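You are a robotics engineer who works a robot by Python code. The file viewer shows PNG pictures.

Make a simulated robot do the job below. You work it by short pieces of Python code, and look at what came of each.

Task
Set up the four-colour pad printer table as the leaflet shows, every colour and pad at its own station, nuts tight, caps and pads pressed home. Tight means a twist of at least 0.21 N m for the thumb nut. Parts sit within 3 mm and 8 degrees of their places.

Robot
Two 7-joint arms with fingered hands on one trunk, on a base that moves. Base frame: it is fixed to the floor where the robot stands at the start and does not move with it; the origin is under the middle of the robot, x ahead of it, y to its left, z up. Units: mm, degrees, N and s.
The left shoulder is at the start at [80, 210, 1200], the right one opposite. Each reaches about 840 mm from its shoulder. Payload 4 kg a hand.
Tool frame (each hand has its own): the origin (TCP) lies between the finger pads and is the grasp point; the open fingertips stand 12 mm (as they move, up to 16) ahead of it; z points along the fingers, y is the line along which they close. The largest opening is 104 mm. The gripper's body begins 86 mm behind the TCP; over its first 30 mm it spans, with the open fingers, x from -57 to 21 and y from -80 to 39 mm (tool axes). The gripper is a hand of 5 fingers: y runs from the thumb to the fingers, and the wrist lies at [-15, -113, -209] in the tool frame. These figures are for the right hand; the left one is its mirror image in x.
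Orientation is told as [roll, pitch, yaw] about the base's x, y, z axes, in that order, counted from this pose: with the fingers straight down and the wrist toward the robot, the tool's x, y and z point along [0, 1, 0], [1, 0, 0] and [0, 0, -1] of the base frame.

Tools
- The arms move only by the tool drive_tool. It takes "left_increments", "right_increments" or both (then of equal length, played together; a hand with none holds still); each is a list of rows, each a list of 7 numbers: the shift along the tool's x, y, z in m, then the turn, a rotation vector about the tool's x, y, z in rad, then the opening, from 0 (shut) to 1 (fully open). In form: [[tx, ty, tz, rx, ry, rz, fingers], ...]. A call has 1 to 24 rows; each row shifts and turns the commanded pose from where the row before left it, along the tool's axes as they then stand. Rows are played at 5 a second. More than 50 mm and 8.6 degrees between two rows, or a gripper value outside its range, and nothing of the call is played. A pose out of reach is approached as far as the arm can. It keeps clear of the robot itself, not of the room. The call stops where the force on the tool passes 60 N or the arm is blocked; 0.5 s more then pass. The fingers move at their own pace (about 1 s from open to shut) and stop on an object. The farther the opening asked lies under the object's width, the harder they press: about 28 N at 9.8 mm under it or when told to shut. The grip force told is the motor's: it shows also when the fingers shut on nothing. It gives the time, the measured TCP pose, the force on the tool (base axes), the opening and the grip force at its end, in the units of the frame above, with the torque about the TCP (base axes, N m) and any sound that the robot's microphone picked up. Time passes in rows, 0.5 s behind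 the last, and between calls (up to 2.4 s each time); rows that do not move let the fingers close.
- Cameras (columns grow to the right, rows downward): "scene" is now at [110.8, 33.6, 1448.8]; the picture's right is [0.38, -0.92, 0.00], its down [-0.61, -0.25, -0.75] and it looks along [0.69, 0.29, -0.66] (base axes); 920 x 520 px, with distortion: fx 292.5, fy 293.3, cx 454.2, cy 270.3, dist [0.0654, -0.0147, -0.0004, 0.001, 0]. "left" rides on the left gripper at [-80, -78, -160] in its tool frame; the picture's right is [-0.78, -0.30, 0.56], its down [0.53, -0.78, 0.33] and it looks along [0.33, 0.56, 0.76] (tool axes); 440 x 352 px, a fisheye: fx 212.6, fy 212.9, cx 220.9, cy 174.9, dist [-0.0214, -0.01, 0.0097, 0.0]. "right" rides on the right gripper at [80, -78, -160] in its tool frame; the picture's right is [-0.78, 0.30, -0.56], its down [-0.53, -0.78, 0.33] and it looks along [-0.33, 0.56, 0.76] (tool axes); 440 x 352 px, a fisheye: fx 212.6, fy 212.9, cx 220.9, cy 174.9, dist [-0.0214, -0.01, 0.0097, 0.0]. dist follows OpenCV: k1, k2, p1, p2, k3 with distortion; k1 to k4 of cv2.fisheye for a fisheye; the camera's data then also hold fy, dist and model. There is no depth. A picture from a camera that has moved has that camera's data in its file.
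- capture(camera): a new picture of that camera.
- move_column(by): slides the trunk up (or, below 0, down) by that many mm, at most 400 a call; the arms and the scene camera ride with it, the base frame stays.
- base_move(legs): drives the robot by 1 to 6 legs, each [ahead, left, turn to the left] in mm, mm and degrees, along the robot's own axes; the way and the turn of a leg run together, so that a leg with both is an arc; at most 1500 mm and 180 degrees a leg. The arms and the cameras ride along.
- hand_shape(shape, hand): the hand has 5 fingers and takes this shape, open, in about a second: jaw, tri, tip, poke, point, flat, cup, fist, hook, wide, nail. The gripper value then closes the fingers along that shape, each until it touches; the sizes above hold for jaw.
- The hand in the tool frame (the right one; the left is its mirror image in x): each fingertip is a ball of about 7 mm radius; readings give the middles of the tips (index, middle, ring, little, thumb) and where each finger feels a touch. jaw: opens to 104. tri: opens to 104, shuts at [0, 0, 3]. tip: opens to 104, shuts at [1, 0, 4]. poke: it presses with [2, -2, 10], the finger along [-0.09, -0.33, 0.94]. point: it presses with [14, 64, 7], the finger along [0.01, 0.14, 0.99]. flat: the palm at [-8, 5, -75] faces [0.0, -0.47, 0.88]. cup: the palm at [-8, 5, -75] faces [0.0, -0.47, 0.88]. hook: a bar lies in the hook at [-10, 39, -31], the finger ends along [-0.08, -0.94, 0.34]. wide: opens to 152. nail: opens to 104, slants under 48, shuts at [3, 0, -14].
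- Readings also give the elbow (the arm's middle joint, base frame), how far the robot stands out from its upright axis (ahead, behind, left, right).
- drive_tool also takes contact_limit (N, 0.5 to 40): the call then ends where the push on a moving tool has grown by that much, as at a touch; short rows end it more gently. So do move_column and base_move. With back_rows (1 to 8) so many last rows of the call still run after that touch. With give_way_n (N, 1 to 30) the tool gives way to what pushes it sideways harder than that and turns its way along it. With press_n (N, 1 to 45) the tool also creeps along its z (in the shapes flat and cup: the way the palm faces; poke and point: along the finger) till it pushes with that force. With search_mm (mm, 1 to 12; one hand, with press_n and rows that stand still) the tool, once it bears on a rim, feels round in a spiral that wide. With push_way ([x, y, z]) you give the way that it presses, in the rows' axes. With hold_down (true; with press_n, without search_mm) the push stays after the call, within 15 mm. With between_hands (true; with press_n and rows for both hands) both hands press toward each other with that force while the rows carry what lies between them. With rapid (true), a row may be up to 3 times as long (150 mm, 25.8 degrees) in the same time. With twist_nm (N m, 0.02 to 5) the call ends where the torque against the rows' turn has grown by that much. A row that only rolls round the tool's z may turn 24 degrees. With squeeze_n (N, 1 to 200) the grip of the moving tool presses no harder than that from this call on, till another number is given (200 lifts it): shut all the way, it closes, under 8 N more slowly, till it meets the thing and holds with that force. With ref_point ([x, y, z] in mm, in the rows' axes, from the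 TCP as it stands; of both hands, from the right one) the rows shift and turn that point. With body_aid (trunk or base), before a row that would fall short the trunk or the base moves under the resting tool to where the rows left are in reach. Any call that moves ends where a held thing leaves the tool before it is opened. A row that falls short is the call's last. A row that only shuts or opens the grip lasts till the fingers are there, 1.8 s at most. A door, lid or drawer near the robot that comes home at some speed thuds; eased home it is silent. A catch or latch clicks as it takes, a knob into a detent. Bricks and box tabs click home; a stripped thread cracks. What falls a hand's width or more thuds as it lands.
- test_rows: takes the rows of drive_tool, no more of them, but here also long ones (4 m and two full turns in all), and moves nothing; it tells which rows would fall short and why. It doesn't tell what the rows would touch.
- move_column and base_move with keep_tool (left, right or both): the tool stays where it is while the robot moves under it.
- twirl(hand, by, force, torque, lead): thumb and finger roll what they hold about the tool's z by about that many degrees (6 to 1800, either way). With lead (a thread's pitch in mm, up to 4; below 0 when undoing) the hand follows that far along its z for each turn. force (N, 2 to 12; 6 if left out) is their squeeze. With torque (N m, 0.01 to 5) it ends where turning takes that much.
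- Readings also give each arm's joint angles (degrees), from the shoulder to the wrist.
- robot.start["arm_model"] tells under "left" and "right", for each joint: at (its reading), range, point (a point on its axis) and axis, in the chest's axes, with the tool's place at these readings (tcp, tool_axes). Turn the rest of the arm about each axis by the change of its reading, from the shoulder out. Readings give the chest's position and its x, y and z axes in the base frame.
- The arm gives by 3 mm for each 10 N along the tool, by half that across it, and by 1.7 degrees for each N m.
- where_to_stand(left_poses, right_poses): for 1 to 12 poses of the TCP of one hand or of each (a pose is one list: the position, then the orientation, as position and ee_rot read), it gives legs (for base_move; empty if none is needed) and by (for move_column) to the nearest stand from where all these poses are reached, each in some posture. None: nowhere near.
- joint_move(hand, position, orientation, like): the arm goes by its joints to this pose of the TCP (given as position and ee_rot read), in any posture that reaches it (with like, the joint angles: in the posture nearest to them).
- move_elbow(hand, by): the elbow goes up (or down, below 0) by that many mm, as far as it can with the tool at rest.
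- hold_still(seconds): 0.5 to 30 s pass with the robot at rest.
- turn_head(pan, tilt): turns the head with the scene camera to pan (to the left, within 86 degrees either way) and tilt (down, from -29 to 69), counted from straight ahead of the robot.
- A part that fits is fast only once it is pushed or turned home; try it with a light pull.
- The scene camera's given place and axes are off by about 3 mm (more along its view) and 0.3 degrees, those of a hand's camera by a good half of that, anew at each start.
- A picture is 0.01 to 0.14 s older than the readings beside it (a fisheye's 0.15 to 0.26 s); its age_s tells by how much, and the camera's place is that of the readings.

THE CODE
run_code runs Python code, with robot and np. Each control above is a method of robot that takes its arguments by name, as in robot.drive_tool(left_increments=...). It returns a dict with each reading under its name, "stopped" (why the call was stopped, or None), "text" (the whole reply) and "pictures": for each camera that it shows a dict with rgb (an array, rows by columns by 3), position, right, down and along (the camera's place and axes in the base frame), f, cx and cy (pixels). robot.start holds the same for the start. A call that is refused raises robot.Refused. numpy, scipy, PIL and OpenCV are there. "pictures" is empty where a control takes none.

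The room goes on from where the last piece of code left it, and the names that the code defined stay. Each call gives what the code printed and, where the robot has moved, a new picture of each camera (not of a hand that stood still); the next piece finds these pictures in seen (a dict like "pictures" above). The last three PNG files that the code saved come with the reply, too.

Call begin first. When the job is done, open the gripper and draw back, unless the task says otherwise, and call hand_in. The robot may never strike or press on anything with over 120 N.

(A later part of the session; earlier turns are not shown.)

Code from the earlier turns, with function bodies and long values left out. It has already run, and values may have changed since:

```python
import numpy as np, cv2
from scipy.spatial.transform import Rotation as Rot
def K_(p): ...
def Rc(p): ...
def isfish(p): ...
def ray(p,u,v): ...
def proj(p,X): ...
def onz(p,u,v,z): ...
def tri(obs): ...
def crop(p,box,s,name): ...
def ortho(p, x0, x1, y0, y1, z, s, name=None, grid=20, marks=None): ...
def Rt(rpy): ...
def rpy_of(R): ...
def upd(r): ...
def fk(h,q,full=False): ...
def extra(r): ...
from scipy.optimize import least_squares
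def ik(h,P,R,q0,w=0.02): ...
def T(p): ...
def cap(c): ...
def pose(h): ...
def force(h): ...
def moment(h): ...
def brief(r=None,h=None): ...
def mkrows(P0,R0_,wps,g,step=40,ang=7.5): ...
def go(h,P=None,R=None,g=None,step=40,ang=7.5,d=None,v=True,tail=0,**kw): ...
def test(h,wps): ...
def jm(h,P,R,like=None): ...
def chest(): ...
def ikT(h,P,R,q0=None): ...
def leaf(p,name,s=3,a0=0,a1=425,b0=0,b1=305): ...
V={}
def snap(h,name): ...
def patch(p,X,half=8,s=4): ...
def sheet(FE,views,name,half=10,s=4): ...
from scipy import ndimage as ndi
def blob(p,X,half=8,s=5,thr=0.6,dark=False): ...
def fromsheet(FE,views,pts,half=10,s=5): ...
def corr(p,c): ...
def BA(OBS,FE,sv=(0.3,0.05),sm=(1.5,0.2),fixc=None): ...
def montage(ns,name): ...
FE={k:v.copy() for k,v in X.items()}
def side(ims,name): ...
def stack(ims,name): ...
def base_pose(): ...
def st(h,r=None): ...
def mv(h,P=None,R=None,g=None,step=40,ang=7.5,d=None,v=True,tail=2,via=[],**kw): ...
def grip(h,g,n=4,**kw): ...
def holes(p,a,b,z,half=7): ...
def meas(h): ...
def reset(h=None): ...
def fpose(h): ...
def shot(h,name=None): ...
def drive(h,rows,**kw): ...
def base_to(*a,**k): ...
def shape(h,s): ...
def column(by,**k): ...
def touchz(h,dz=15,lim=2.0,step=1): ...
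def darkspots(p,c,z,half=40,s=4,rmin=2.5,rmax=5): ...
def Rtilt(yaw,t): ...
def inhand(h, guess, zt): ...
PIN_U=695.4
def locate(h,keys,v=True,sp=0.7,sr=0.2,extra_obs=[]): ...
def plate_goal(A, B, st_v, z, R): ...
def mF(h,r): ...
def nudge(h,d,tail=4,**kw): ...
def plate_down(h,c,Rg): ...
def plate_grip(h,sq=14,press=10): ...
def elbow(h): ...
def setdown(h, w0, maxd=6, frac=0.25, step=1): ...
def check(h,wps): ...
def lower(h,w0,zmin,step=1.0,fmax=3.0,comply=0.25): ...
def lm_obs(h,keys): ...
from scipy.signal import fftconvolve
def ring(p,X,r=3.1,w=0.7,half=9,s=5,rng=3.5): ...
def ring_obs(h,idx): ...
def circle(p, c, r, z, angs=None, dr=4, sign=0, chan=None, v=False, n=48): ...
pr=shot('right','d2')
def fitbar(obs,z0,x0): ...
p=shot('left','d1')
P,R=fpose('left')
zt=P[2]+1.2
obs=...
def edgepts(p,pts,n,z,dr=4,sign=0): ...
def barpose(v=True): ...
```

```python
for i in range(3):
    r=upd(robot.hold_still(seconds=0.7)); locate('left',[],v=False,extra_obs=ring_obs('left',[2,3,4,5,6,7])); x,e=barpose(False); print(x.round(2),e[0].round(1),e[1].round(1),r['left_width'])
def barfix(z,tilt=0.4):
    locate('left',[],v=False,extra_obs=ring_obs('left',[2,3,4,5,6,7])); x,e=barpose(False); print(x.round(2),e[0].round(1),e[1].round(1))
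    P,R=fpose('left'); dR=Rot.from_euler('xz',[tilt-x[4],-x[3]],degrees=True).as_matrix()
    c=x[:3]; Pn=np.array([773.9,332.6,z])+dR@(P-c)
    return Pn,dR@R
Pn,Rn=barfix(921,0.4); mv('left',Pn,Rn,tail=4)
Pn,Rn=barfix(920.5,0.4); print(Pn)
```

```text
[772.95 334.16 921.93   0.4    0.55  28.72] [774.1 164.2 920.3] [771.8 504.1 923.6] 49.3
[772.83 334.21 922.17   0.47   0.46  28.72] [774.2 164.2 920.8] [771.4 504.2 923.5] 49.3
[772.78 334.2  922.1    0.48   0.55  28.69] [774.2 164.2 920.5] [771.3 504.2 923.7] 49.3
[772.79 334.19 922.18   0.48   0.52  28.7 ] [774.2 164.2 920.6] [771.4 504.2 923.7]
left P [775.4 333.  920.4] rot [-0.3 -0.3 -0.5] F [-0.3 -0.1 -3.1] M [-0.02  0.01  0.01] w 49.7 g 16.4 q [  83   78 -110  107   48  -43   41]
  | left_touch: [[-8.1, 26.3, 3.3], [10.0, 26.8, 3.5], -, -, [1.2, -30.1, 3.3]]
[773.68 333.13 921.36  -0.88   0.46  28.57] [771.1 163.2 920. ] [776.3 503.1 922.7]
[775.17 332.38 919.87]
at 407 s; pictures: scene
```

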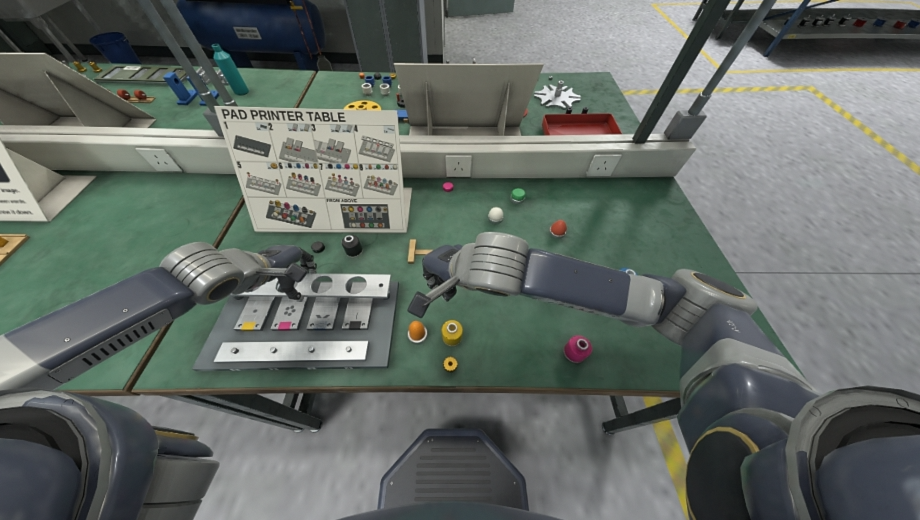

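```python
for i in range(5):
    r=upd(robot.hold_still(seconds=1.0))
    Pn,Rn=barfix(920.5,0.5); x,e=barpose(False)
    if abs(x[3])<0.2 and np.hypot(x[0]-773.9,x[1]-332.6)<0.5: break
    P,R=fpose('left'); Rn=R@Rot.from_rotvec(Rot.from_matrix(R.T@Rn).as_rotvec()*0.7).as_matrix()
    r=mv('left',Pn,Rn,tail=3,v=False,step=0.7,ang=0.2); print(r['left_width'],r['left_fingertips'][:2])
```

```text
[773.76 333.22 921.44  -0.92   0.1   28.59] [771.  163.2 921.2] [776.5 503.2 921.7]
49.8 [[-8.8, 31.8, 4.5], [9.2, 31.6, 3.4]]
[774.72 331.78 920.48   0.62   0.23  28.76] [776.5 161.8 919.8] [772.9 501.8 921.2]
49.9 [[-9.4, 30.7, 3.4], [9.2, 31.6, 3.4]]
[774.76 332.96 920.6   -0.98   0.02  28.65] [771.9 163.  920.5] [777.7 502.9 920.7]
49.9 [[-9.4, 30.7, 3.4], [9.2, 31.6, 3.4]]
[773.68 331.85 920.79   0.61   0.18  28.86] [775.5 161.9 920.3] [771.9 501.8 921.3]
49.9 [[-9.4, 30.7, 3.4], [9.2, 31.6, 3.4]]
[772.95 332.11 920.78   0.12   0.59  28.8 ] [773.3 162.1 919. ] [772.6 502.1 922.5]
49.9 [[-9.4, 30.7, 3.4], [9.2, 31.6, 3.4]]
at 419 s; pictures: scene
```

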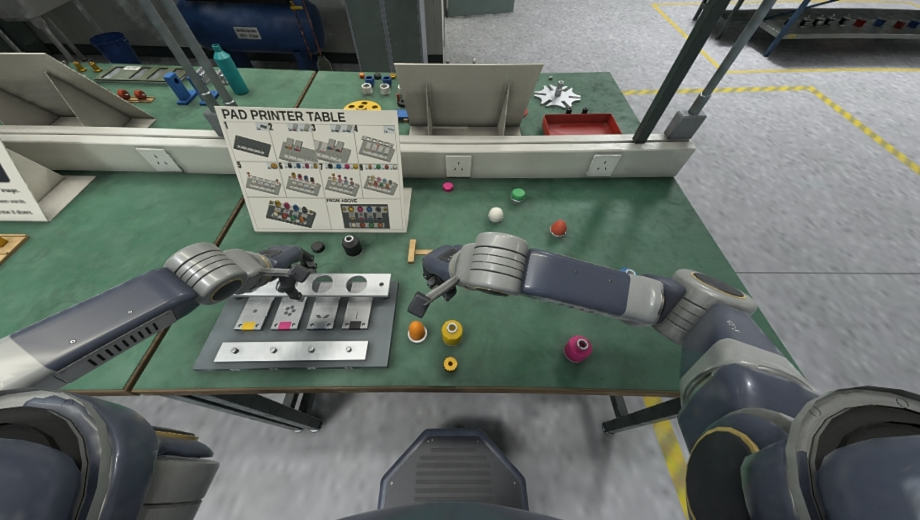

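```python
r=upd(robot.hold_still(seconds=1.0))
Pn,Rn=barfix(920.5,0.5); x,e=barpose(False)
def barlower(n,stopF=1.5):
    for i in range(n):
        r=nudge('left',[0,0,-1],tail=2); F=mF('left',r); M=moment('left')
        locate('left',[],v=False,extra_obs=ring_obs('left',[2,3,4,5,6,7])); x,e=barpose(False)
        print(fpose('left')[0].round(1),F.round(1),M.round(2),'|',x[3:5].round(2),e[0].round(1),e[1].round(1))
        if r['stopped'] or F[2]>-3.1+stopF or abs(x[4])>1.6: break
if max(abs(e[0][0]-773.9),abs(e[1][0]-773.9))<1.8: barlower(8)
```

```text
[774.55 333.26 920.76   0.22   0.59  28.7 ] [775.2 163.3 919. ] [773.9 503.2 922.5]
[775.8 333.8 919.1] [-0.3 -0.3 -3. ] [ 0.   -0.02 -0.02] | [0.23 0.8 ] [776.  163.4 917.1] [774.7 503.4 921.8]
[775.8 333.8 918.1] [ 0.3  0.4 -3.3] [0.   0.04 0.01] | [0.36 0.59] [776.2 163.4 917. ] [774.  503.4 920.5]
[776.  333.8 917.1] [ 0.1 -0.2 -2.8] [0. 0. 0.] | [0.18 0.29] [776.  163.4 916.6] [774.9 503.4 918.3]
[775.9 333.6 916.3] [-0.5 -0.2 -2.6] [-0.04 -0.01  0.01] | [0.2  0.36] [775.6 163.1 915.8] [774.4 503.1 918. ]
[775.  333.5 915.3] [-0.3 -0.1 -2.6] [-0.   -0.01 -0.03] | [0.13 0.57] [774.3 163.  914.3] [773.6 502.9 917.7]
[775.5 333.5 914.7] [-0.5 -0.5 -3. ] [-0.01  0.01 -0.01] | [-0.16  0.78] [774.2 163.2 912.7] [775.2 503.1 917.4]
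[775.5 333.5 913.8] [-0.2 -0.4 -2.5] [ 0.    0.01 -0.03] | [-0.16  1.09] [774.1 163.1 911. ] [775.  503.  917.5]
[775.7 333.1 912.7] [-0.3  0.5 -3.1] [ 0.    0.   -0.01] | [-0.05  1.59] [774.4 162.5 908.7] [774.7 502.4 918.2]
at 426 s; pictures: scene, left
```

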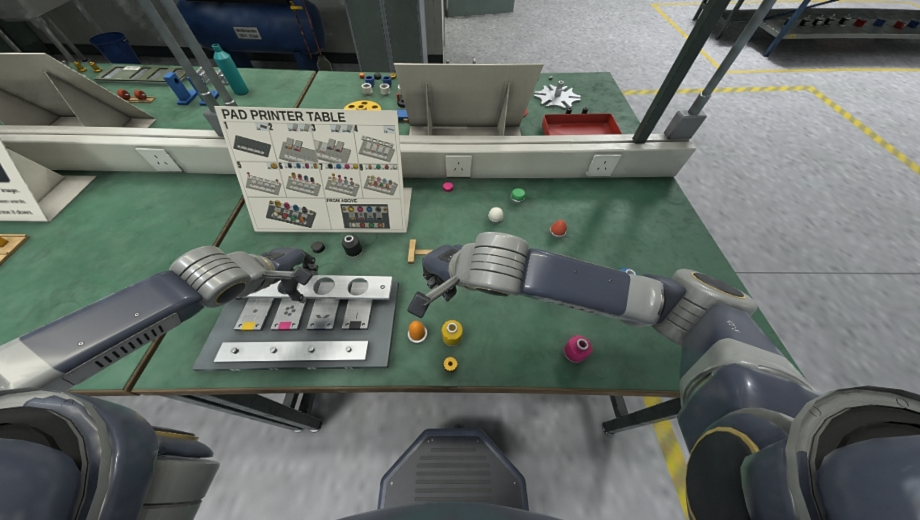

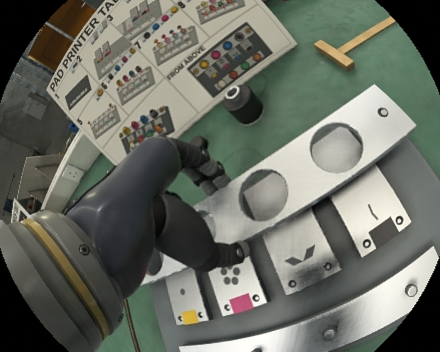

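```python
def barstate(r):
    F=mF('left',r); M=moment('left')
    locate('left',[],v=False,extra_obs=ring_obs('left',[2,3,4,5,6,7])); x,e=barpose(False)
    print(fpose('left')[0].round(1),F.round(1),M.round(2),'|',x[3:5].round(2),e[0].round(1),e[1].round(1)); return x,e
for d in [(-0.5,0),(-0.5,0),(-0.5,0),(-0.5,0),(0.5,0),(0.5,0)]:
    r=nudge('left',[d[0],d[1],0],tail=3); x,e=barstate(r)
    if x[4]<1.0 or r['stopped']: break
```

```text
[775.5 333.2 912.6] [-0.4 -0.4 -3. ] [-0.02 -0.02  0.  ] | [-0.06  1.58] [774.2 162.6 908.7] [774.6 502.5 918. ]
[774.6 333.3 912.7] [ 0.  -0.2 -3. ] [0.   0.04 0.06] | [-0.09  0.99] [773.5 162.9 910.1] [774.  502.9 916. ]
at 428 s; pictures: scene
```

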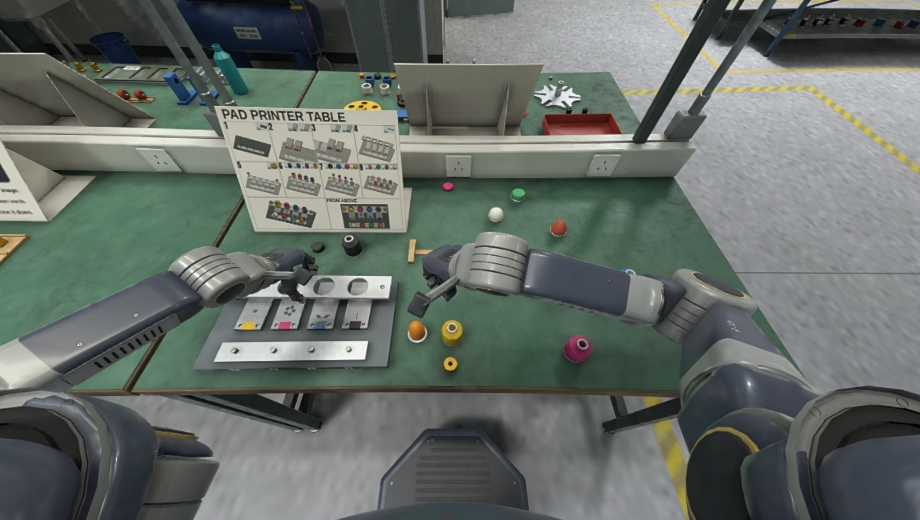

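```python
for i in range(14):
    z=fpose('left')[0][2]
    r=nudge('left',[0,0,-2 if z>898 else -1],tail=2); x,e=barstate(r); F=mF('left',r)
    if r['stopped'] or F[2]>-1.0 or abs(x[4])>2.0: break
```

```text
[774.9 333.4 911. ] [-0.5 -0.2 -3.2] [ 0.   -0.02  0.02] | [0.01 1.76] [773.9 162.9 906.4] [773.8 502.7 916.9]
[775.  333.2 908.8] [-0.6 -0.6 -2.9] [ 0.04  0.01 -0.01] | [-0.12  2.21] [773.9 162.9 902.3] [774.6 502.7 915.4]
at 429 s; pictures: scene, left
```

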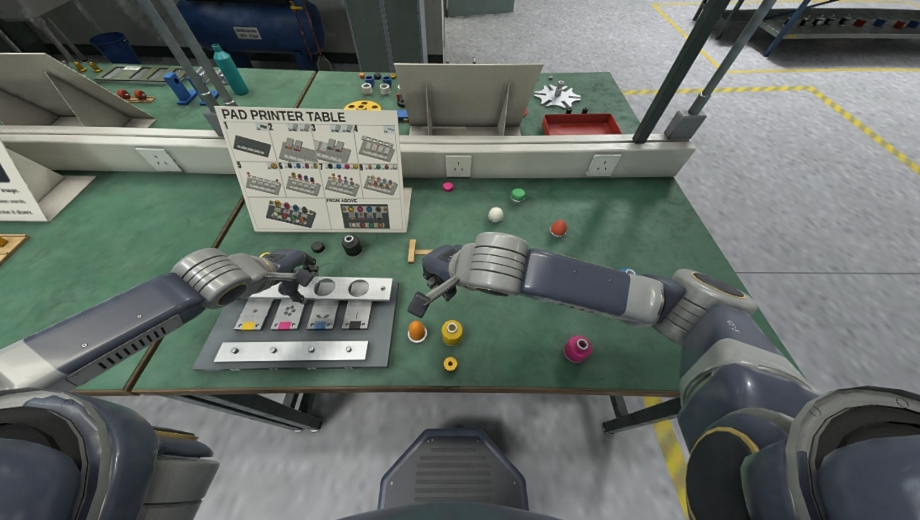

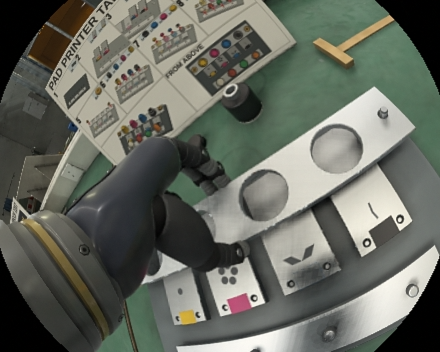

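```python
for d in [(-0.5,-0.3),(-0.5,0),(-0.5,0),(0.3,-0.4),(0.5,0),(0,0.8),(-0.5,0)]:
    r=nudge('left',[d[0],d[1],0],tail=3); x,e=barstate(r)
    if e[1][2]<913 or r['stopped']: break
```

```text
[774.2 333.2 908.8] [ 0.2 -0.3 -3.4] [-0.02 -0.    0.  ] | [ 0.   -0.37] [773.2 162.6 910.3] [773.2 502.6 908.1]
at 430 s; pictures: scene
```

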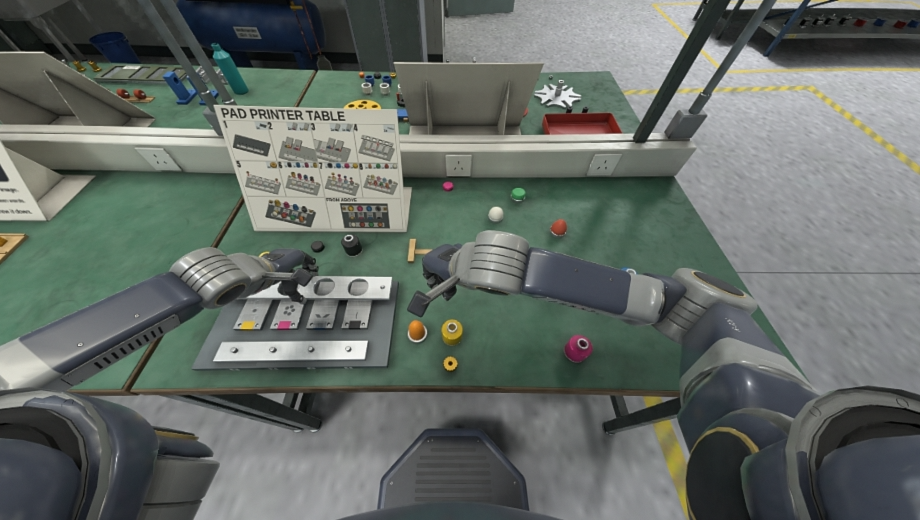

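```python
for i in range(14):
    z=fpose('left')[0][2]
    r=nudge('left',[0,0,-2 if z>898 else -1],tail=2); x,e=barstate(r); F=mF('left',r)
    if r['stopped'] or F[2]>-0.8 or abs(x[4])>2.0: break
```

```text
[774.3 333.5 906.8] [-0.1  0.  -2.6] [-0.04 -0.03  0.03] | [0.2  1.48] [773.5 162.7 903.1] [772.3 502.5 911.9]
[774.3 333.5 904.7] [-0.1  0.4 -3.3] [ 0.01  0.02 -0.03] | [0.3  1.75] [773.7 162.8 900.3] [772.  502.6 910.7]
[774.3 333.5 902.6] [-0.  -0.2 -3.3] [ 0.01 -0.    0.02] | [0.33 1.05] [773.8 162.8 900.3] [771.9 502.7 906.5]
[773.9 333.6 900.5] [ 0.2 -0.5 -3.4] [-0.   -0.01 -0.03] | [0.14 1.01] [772.8 162.8 898.2] [772.  502.8 904.2]
[773.6 333.5 898.5] [-0.3  0.4 -3.2] [ 0.02 -0.02 -0.01] | [0.22 1.37] [772.8 162.8 895.2] [771.5 502.7 903.3]
[773.8 333.7 895.7] [ 0.1 -0.1 -3. ] [ 0.    0.03 -0.01] | [0.19 0.81] [772.9 162.9 894. ] [771.8 502.9 898.8]
[774.8 333.7 894.6] [ 0.3  0.1 -2.9] [ 0.03  0.01 -0.01] | [0.23 0.51] [774.  162.9 893.8] [772.6 502.8 896.8]
[774.8 333.7 894.4] [-0.6 -0.3 -3.4] [0.05 0.01 0.02] | [0.24 0.5 ] [774.1 162.8 893.6] [772.7 502.8 896.5]
[774.2 332.8 893.1] [ 0.1 -0.2 -3.2] [-0.01 -0.02  0.  ] | [ 0.24 -0.02] [773.6 162.  893.6] [772.2 502.  893.5]
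[774.  332.6 892.7] [ 0.1  0.4 -1.4] [-0.04  0.04  0.04] | [0.23 0.09] [773.4 161.9 892.9] [772.  501.9 893.5]
[774.  332.6 892.4] [-0.2  0.6  1.1] [-0.01  0.04  0.02] | [0.24 0.02] [773.5 162.  892.9] [772. 502. 893.]
at 438 s; pictures: scene, left
```

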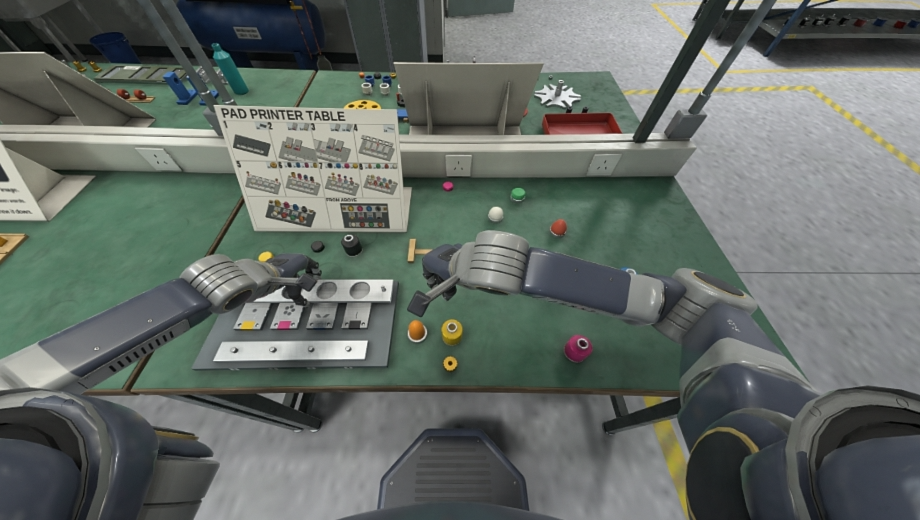

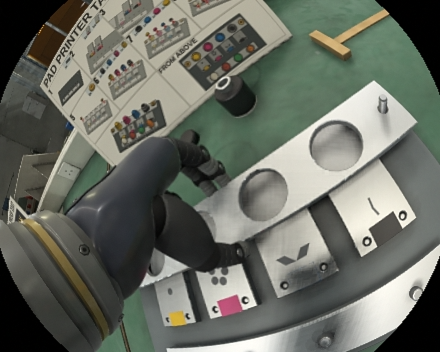

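```python
grip('left',0.66,n=4)
mv('left',d=[0,0,60],step=12,v=False)
mv('right',[760,-260,985],[0,0,10],tail=5); shot('right','n1')
mv('left',[770,520,960],[0,0,-30],g=0.1,tail=5); p=shot('left','e1')
locate('left',[],extra_obs=ring_obs('left',[0,1,2,3]));p=shot('left','e1')
ortho(p,720,830,120,540,893.5,3.5,'b.png',grid=20,marks=[(774,162,5),(774,218.4,23),(774,294.6,23),(774,370.7,23),(774,446.7,23),(774,503,5)])
crop(V['n1'],(0,0,440,352),3,'a.png')
```

```text
left P [774.1 332.7 892.7] rot [ 0.6 -0.3  0. ] F [ 0.2  0.1 -0.4] M [ 0.02 -0.02  0.  ] w 70.6 g 0.0 q [  83   74 -113  106   41  -43   43]
  tips [[-8.9, 40.5, 3.8], [8.9, 41.2, 3.6], [25.1, -7.2, -55.9], [36.3, -8.0, -61.4], [0.0, -43.0, 3.0]]
right P [ 759.2 -263.9  984.6] rot [0.3 0.2 9.8] F [ 0.  -0.1  0. ] M [ 0.01 -0.01 -0.03] w 9.1 g 0.1 q [ 82  61 -89 118  50 -70  24]
left P [771.3 519.7 959.9] rot [ -0.1   0.  -30.1] F [0.1 0.2 0. ] M [ 0.01 -0.01  0.03] w 9.7 g 0.1 q [ 87  80 -94  66 115 -61 -61]
locate [ 0.1   0.55 -0.34  0.14 -0.05 -0.02] res [ 0.2 -0.  -0.2  0.  -0.1 -0.   0.   0.1]
at 447 s; pictures: scene, right, left, b.png, a.png
```

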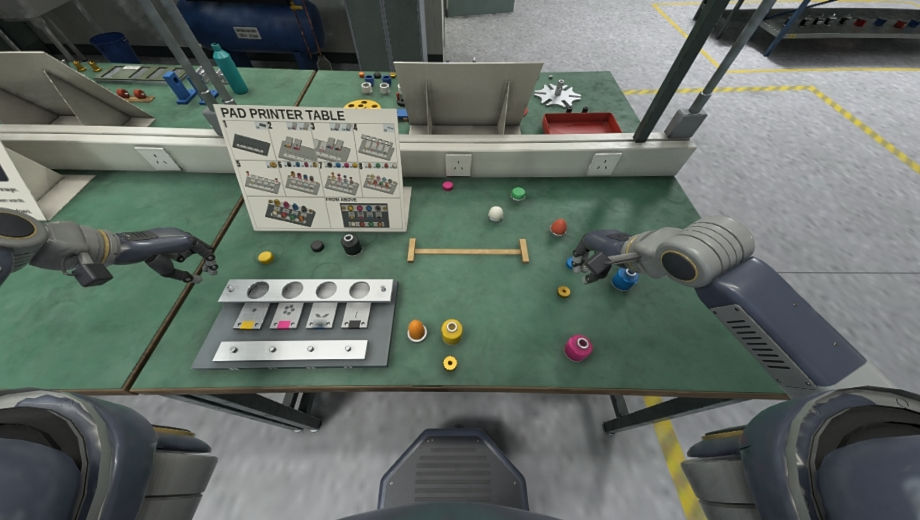

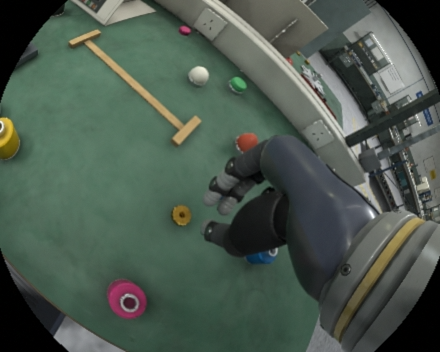

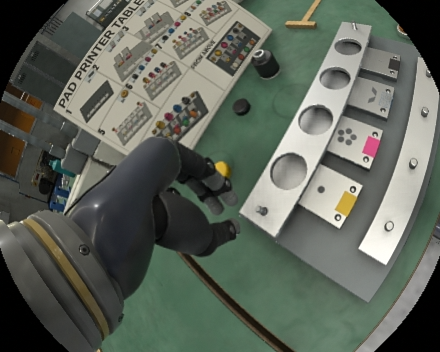

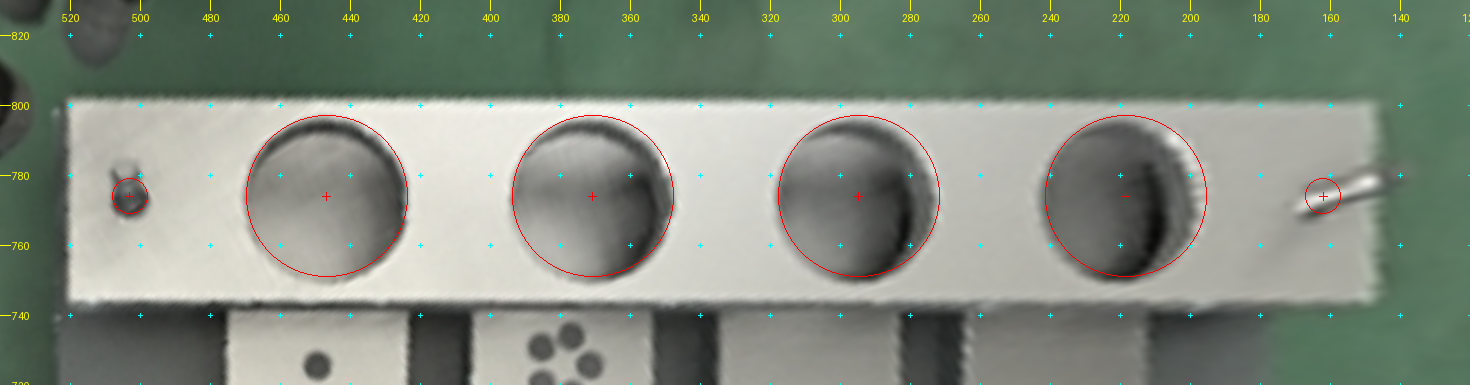

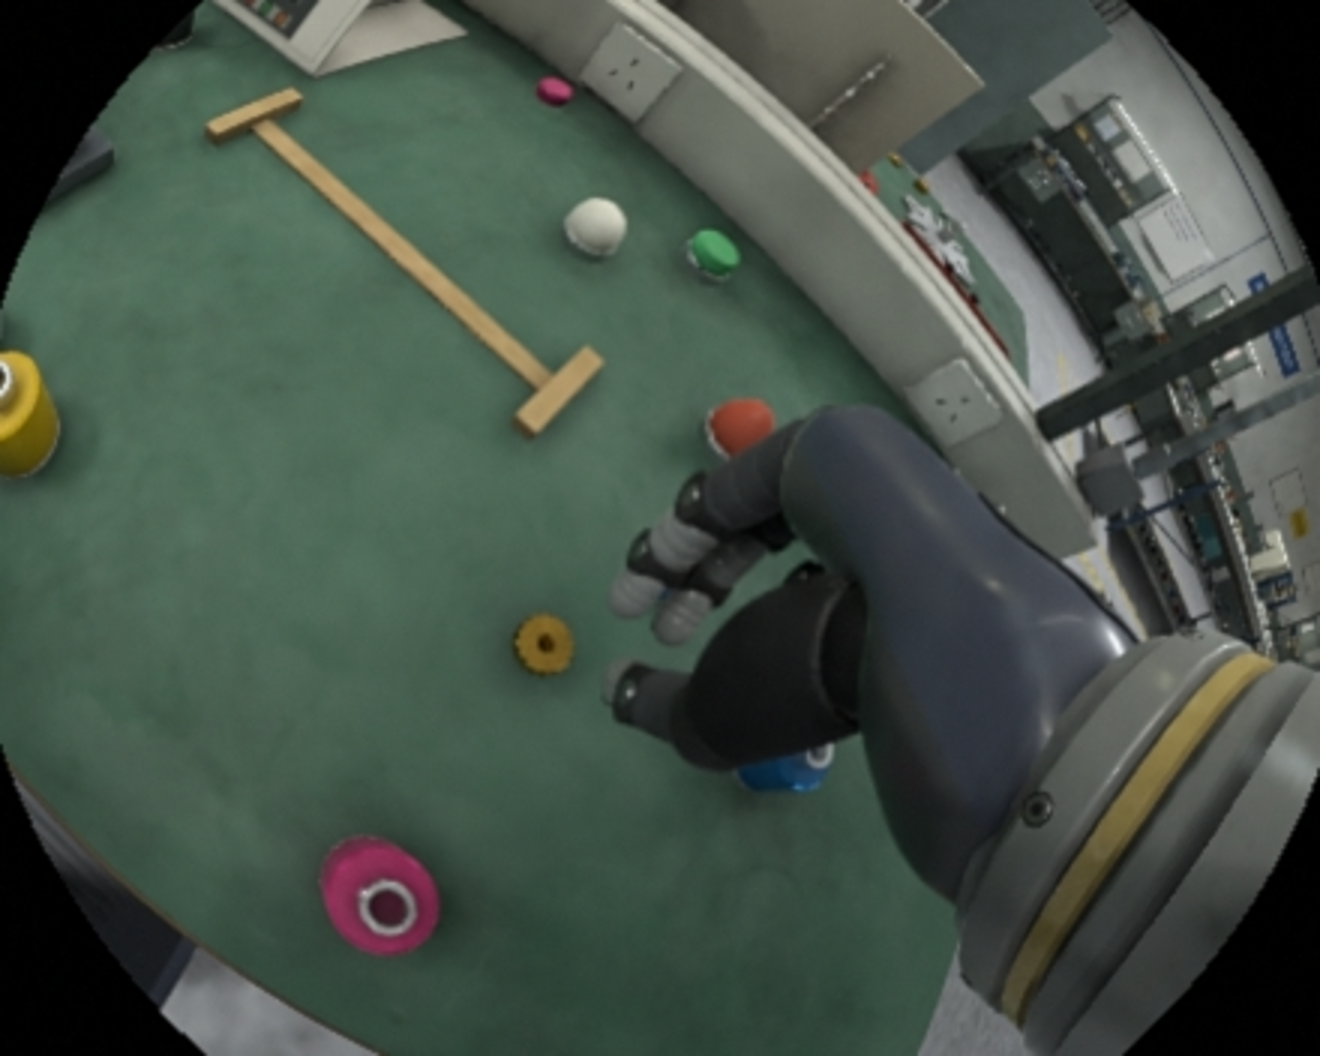

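```python
r=shape('right','tip'); print(r['right_fingertips'],r['right_width'])
r=mv('right',[795,-264,900],[0,0,20],g=0.42,tail=5); print(r['right_fingertips'])
p=shot('right','n2'); crop(p,(120,120,300,300),6,'a.png')
for z in[860,862,864]:
    print(z,[blob(V[n],np.array([794,-264,z]),half=7,dark=True,thr=.5).round(1) for n in['r5','r6','n1','n2','c7']])
side([ortho(V[n],770,820,-290,-240,862,6,grid=10) for n in['r5','r6','n1','n2']],'b.png')
```

```text
[[1.1, 57.6, 3.1], [-8.9, -5.1, -45.3], [-25.2, -6.2, -56.4], [-36.3, -8.6, -62.0], [0.5, -57.8, 1.9]] 98.4
right P [ 795.7 -264.4  901.1] rot [ 0.  -0.1 19.9] F [ 0.1 -0.  -0.4] M [-0.03  0.03 -0.01] w 43.5 g 0.0 q [ 80  56 -97 103  52 -55   6]
[[0.1, 27.9, 4.3], [-9.3, -4.0, -47.7], [-24.9, -7.0, -55.2], [-36.4, -8.4, -62.4], [0.2, -30.3, 2.9]]
860 [array([ 798.1, -259. ,  860. ]), array([ 789.2, -269.3,  860. ]), array([ 790.4, -268.1,  860. ]), array([ 791. , -268.2,  860. ]), array([ 793.2, -266.6,  860. ])]
862 [array([ 789.1, -269.6,  862. ]), array([ 789.3, -268.8,  862. ]), array([ 789.8, -267.8,  862. ]), array([ 790.4, -267.9,  862. ]), array([ 791.9, -266.5,  862. ])]
864 [array([ 788.9, -268.8,  864. ]), array([ 789.4, -268.4,  864. ]), array([ 789.3, -267.5,  864. ]), array([ 789.9, -267.7,  864. ]), array([ 790.5, -266.4,  864. ])]
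at 450 s; pictures: scene, right, a.png, b.png
```

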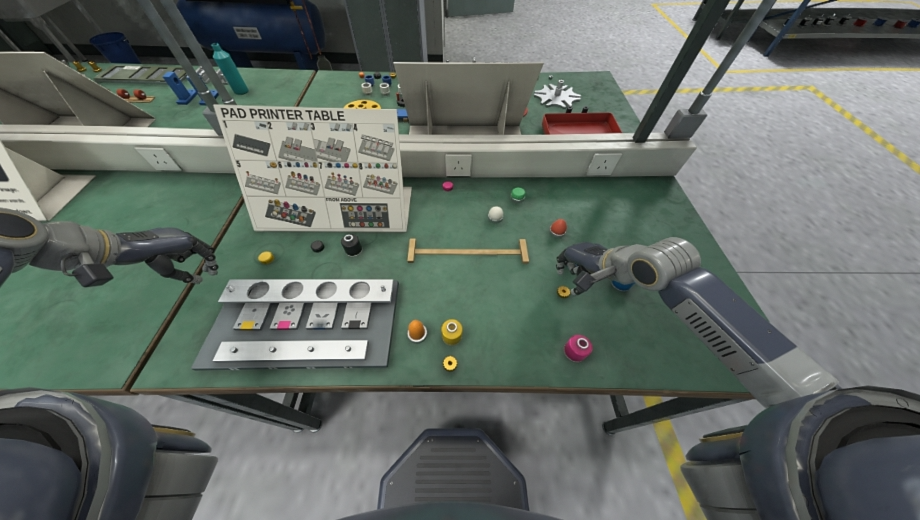

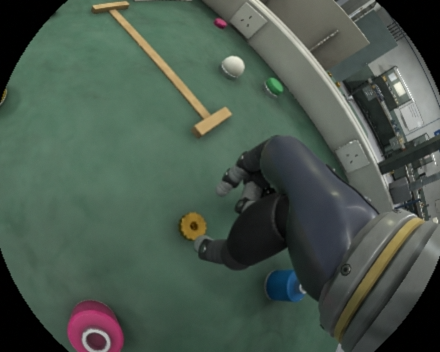

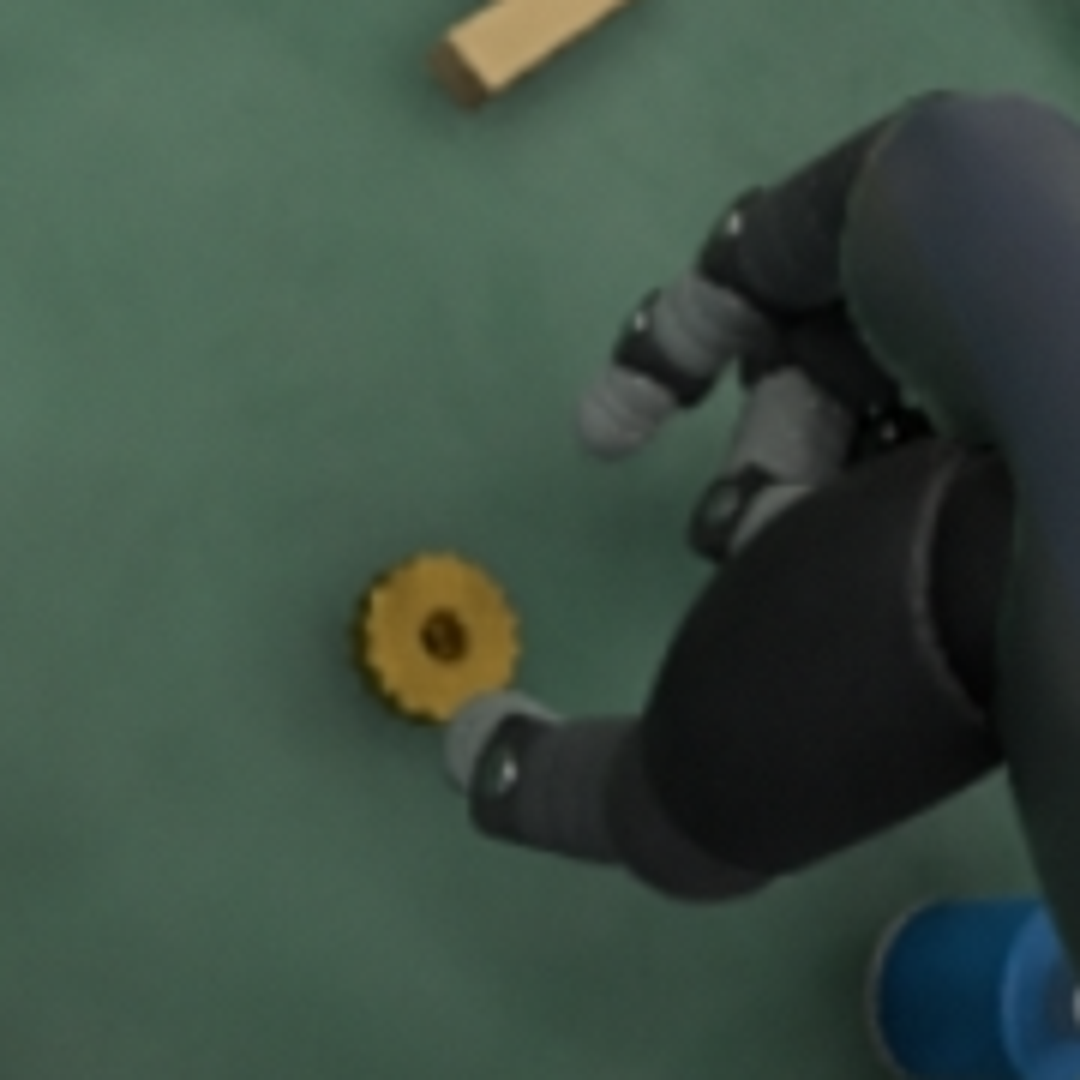

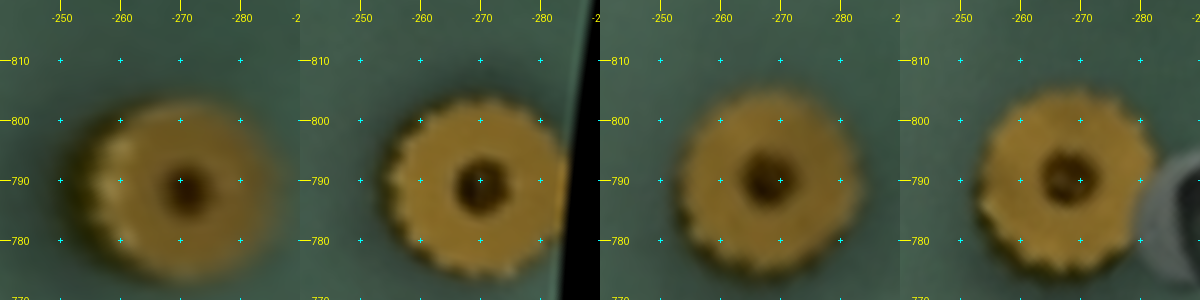

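```python
o=[(V[n],*proj(V[n],[a,b,862])[0]) for n,a,b in [('r5',788.7,-271.2),('r6',788.8,-270.1),('n1',790.2,-268),('n2',790.2,-268.2),('c7',791.9,-266.5)]]
print(tri(o))
mv('right',[800,-250,960],[0,0,20],v=False)
mv('right',[800,-480,945],[-10,0,70],tail=5); p=shot('right','n3'); print(p['position'])
uv=proj(p,[790,-268,860])[0]; print(uv); crop(p,(int(uv[0])-25,int(uv[1])-25,int(uv[0])+25,int(uv[1])+25),16,'a.png')
```

```text
(array([ 788.57, -267.01,  866.51]), [0.4, 1.1, 0.3, 0.5, 0.8])
right P [ 800.3 -481.4  943.5] rot [-10.1  -0.2  69.9] F [-0.1 -0.4 -0.1] M [ 0.02 -0.04  0.03] w 43.3 g 0.1 q [ 76  70 -76  55 104 -82 -98]
[ 676.07 -518.92 1087.74]
[183.01  84.56]
at 453 s; pictures: scene, right, a.png
```

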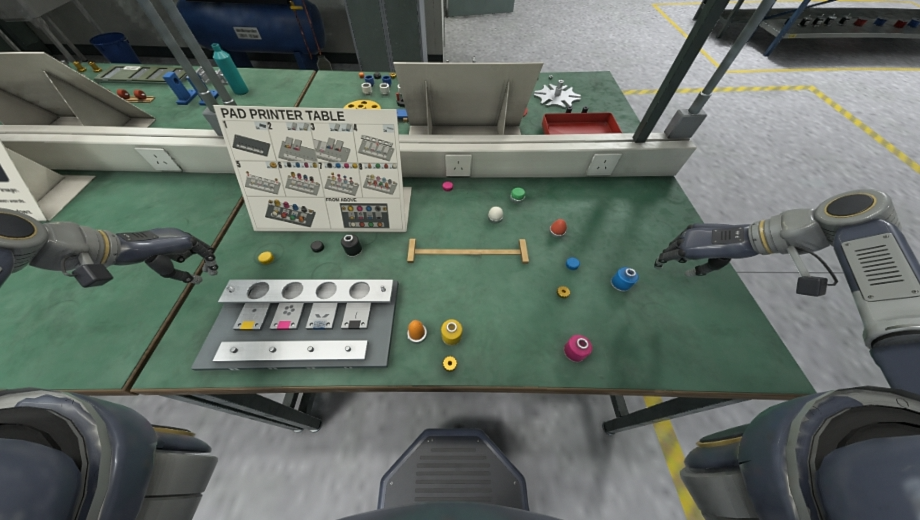

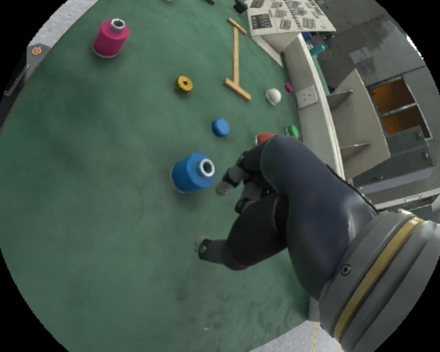

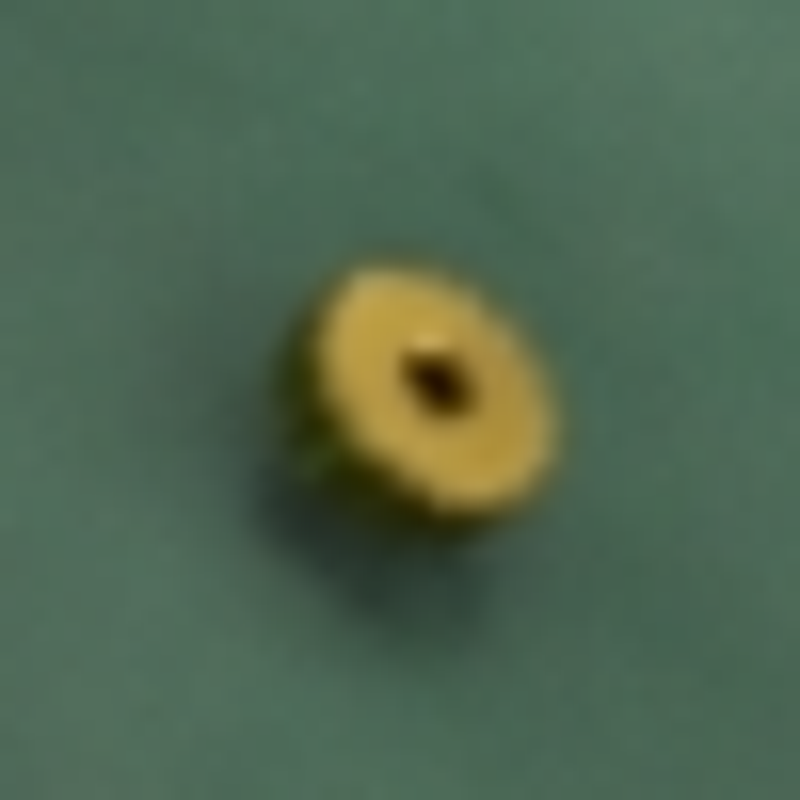

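```python
print(tri(o+[(p,184.7,82.75)]))
mv('right',[790,-300,980],[0,0,30],via=[([790,-470,990],[0,0,60])],v=False)
mv('right',[789,-267,890],[0,0,30],g=0.0,squeeze_n=3,tail=6)
touchz('right',20,2.0)
mv('right',d=[0,0,12],v=False)
r=mv('right',[789,-267,885],[0,0,30],g=0.42,tail=5,squeeze_n=200)
p=shot('right','n4'); print(blob(p,np.array([789,-267,865.]),half=7,dark=True,thr=.5))
```

```text
(array([ 788.99, -267.44,  865.58]), [0.3, 1.0, 0.4, 0.4, 1.3, 0.9])
right P [ 789.4 -266.5  889.6] rot [-0.   0.1 30.1] F [-0.1 -0.1 -0. ] M [ 0.    0.   -0.01] w 0.0 g 2.6 q [  80   60 -100   99   64  -49   -9]
right P [ 789.2 -267.1  877.4] rot [-0.   0.2 30.1] F [ 0.6  0.3 -0.1] M [ 0.03 -0.   -0.02] w 0.0 g 3.1 q [  80   59 -101   97   64  -48  -10]
  | stopped in row 16 (right hand): the force on the tool changed by as much as was asked; the commanded pose now lies on the row's line, as far along as the tool got
   [[2.0, 4.3, 3.3], [-9.0, -3.4, -53.9], [-24.5, -5.4, -58.9], [-36.9, -7.1, -67.3], [0.2, -6.9, 2.5]]
right P [ 789.2 -267.1  884.9] rot [-0.   0.1 30.1] F [ 0.3 -0.2  0. ] M [ 0.01 -0.03  0.  ] w 42.4 g 0.1 q [  80   60 -101   98   64  -49  -10]
[ 789.34 -267.73  865.  ]
at 463 s; pictures: scene, right
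```

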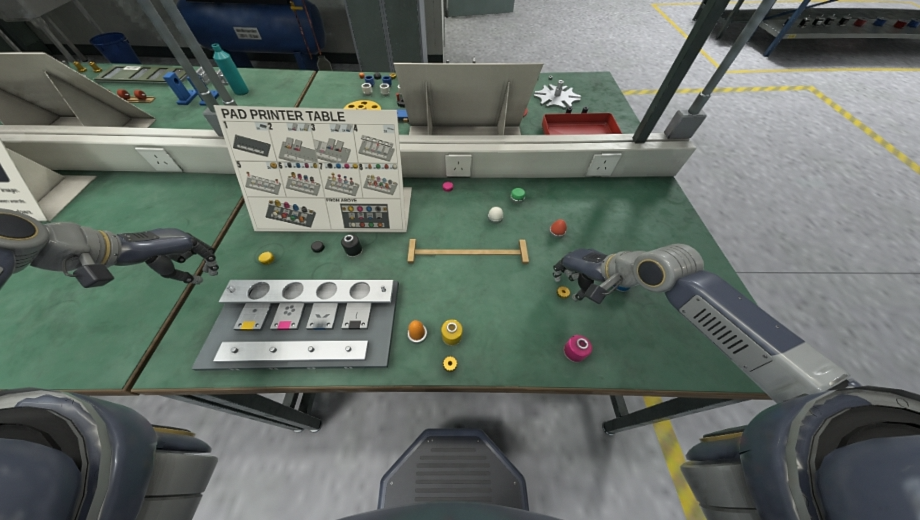

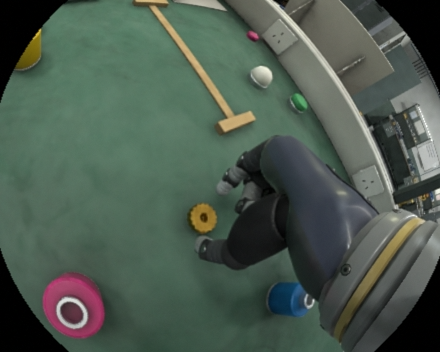

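```python
Rn=Rtilt(30,-0.5)
mv('right',[789.1,-267.6,865.2],Rn,step=5,contact_limit=3,tail=3)
p=shot('right'); print(blob(p,np.array([789,-267,866.]),half=7,dark=True,thr=.5), circle(p,(789,-267.5),14.5,866,chan=lambda a:a[...,0]-a[...,2],sign=-1,dr=3))
grip('right',0.1,n=4,squeeze_n=8)
r=mv('right',d=[0,0,30],step=6,tail=4); print(r['right_fingertips'])
def toolcam(h):
    p=shot(h); P,R=p['P'],p['R']; q=dict(p); F=np.diag([1,-1,-1.])
    q['position']=F@R.T@(p['position']-P)
    for k in('right','down','along'): q[k]=F@R.T@p[k]
    return q,F
q,F=toolcam('right'); ortho(q,-30,30,-30,30,0.8,12,'a.png',grid=5)
print(F@blob(q,np.array([0,0,0.8]),half=8,dark=True,thr=.5))
```

```text
right P [ 789.1 -267.5  864.9] rot [ 0.1 -0.5 29.8] F [ 0.1  0.1 -0.1] M [-0.01 -0.02  0.  ] w 42.4 g 0.1 q [  81   57 -102   96   62  -46  -11]
[ 789.48 -268.64  866.  ] (array([ 788.25, -268.39,  866.  ]), np.float64(14.775512157850983))
right P [ 789.2 -267.4  864.7] rot [ 0.1 -0.5 29.7] F [0.1 0.1 0.2] M [ 0.02 -0.02  0.01] w 24.9 g 8.1 q [  81   57 -102   96   62  -46  -11]
  | right_touch: [[-0.6, 14.9, 3.8], -, -, -, [0.9, -15.0, 3.1]]
  tips [[-0.3, 19.2, 4.7], [-7.8, -3.4, -57.0], [-24.5, -6.3, -63.7], [-36.0, -6.9, -69.1], [-0.6, -21.4, 3.0]]
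right P [ 789.3 -267.8  894.6] rot [ 0.1 -0.5 29.7] F [ 0.2 -0.2 -0.6] M [0.   0.01 0.  ] w 24.9 g 7.8 q [ 81  60 -99  99  64 -50  -9]
  | right_touch: [[0.7, 14.5, 3.8], -, -, -, [-0.4, -15.5, 3.1]]
[[-0.3, 19.2, 4.7], [-8.0, -3.1, -59.1], [-25.0, -4.1, -65.9], [-36.3, -5.9, -71.4], [-0.6, -21.4, 3.0]]
[-1.05 -0.52 -0.8 ]
at 468 s; pictures: scene, right, a.png
```

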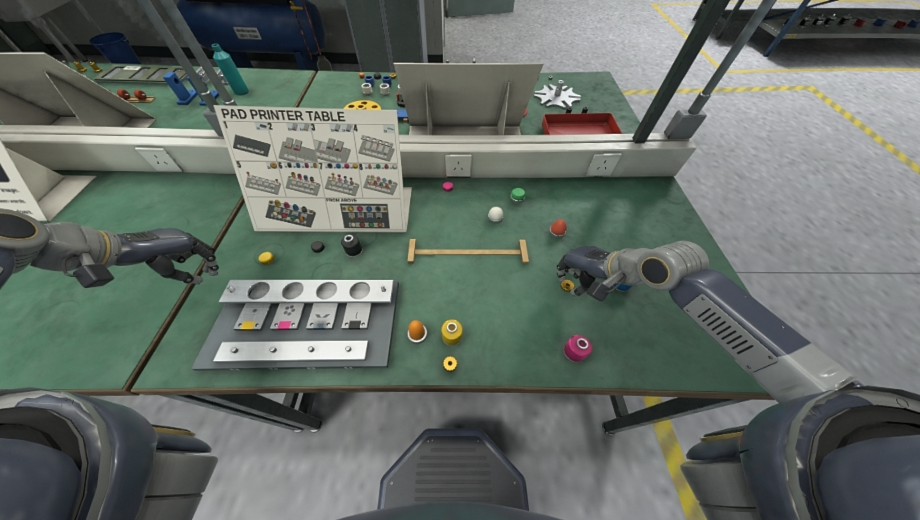

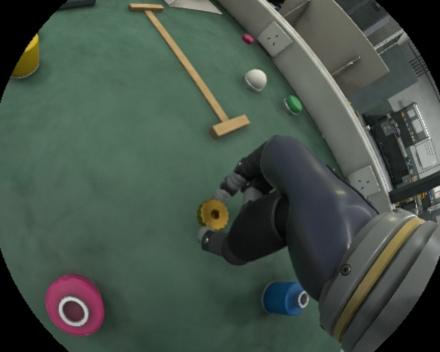

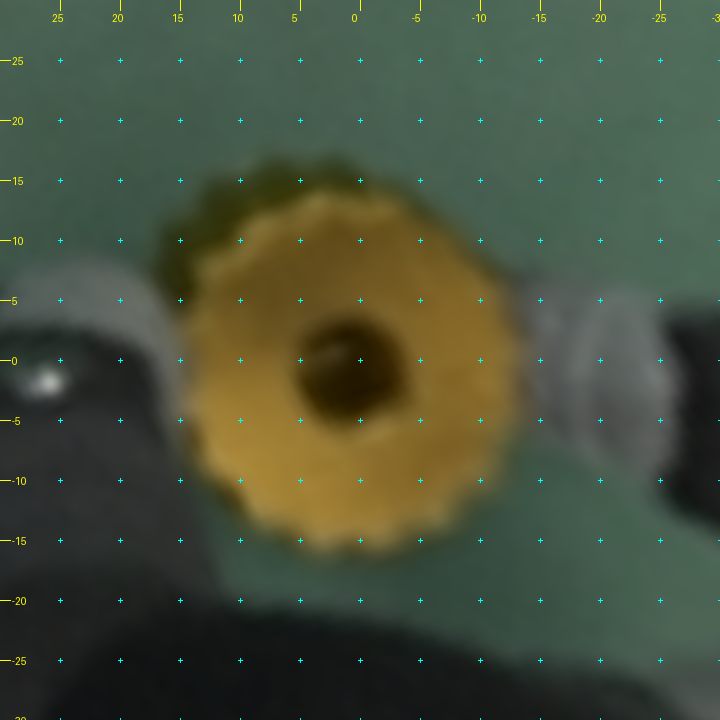

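```python
r=mv('right',[786,160,940],Rn,via=[([790,-200,950],Rn),([790,100,955],Rn)],step=25,tail=5); print(elbow('right'))
locate('right',[],extra_obs=ring_obs('right',[4,5,6,7]))
p=shot('right'); ortho(p,745,815,130,200,910,10,'a.png',grid=5,marks=[(773.7,162.2,4)])
q,F=toolcam('right'); print(F@blob(q,np.array([0,0,0.8]),half=8,dark=True,thr=.5))
```

```text
right P [784.6 162.6 939.9] rot [-0.1 -0.8 30.1] F [-0.2 -0.1 -0.5] M [-0.01  0.03 -0.02] w 23.1 g 7.8 q [ -4  62 -79  81  30 -72  55]
  | right_touch: [[-0.2, 13.1, 3.9], -, -, -, [0.8, -15.0, 2.7]]
[ 662. -208. 1113.]
locate [-0.39 -0.29 -0.09 -0.01  0.02  0.04] res [-0.  -0.1  0.   0.1  0.   0.1 -0.1 -0. ]
[-0.98 -0.57 -0.8 ]
at 474 s; pictures: scene, right, a.png
```

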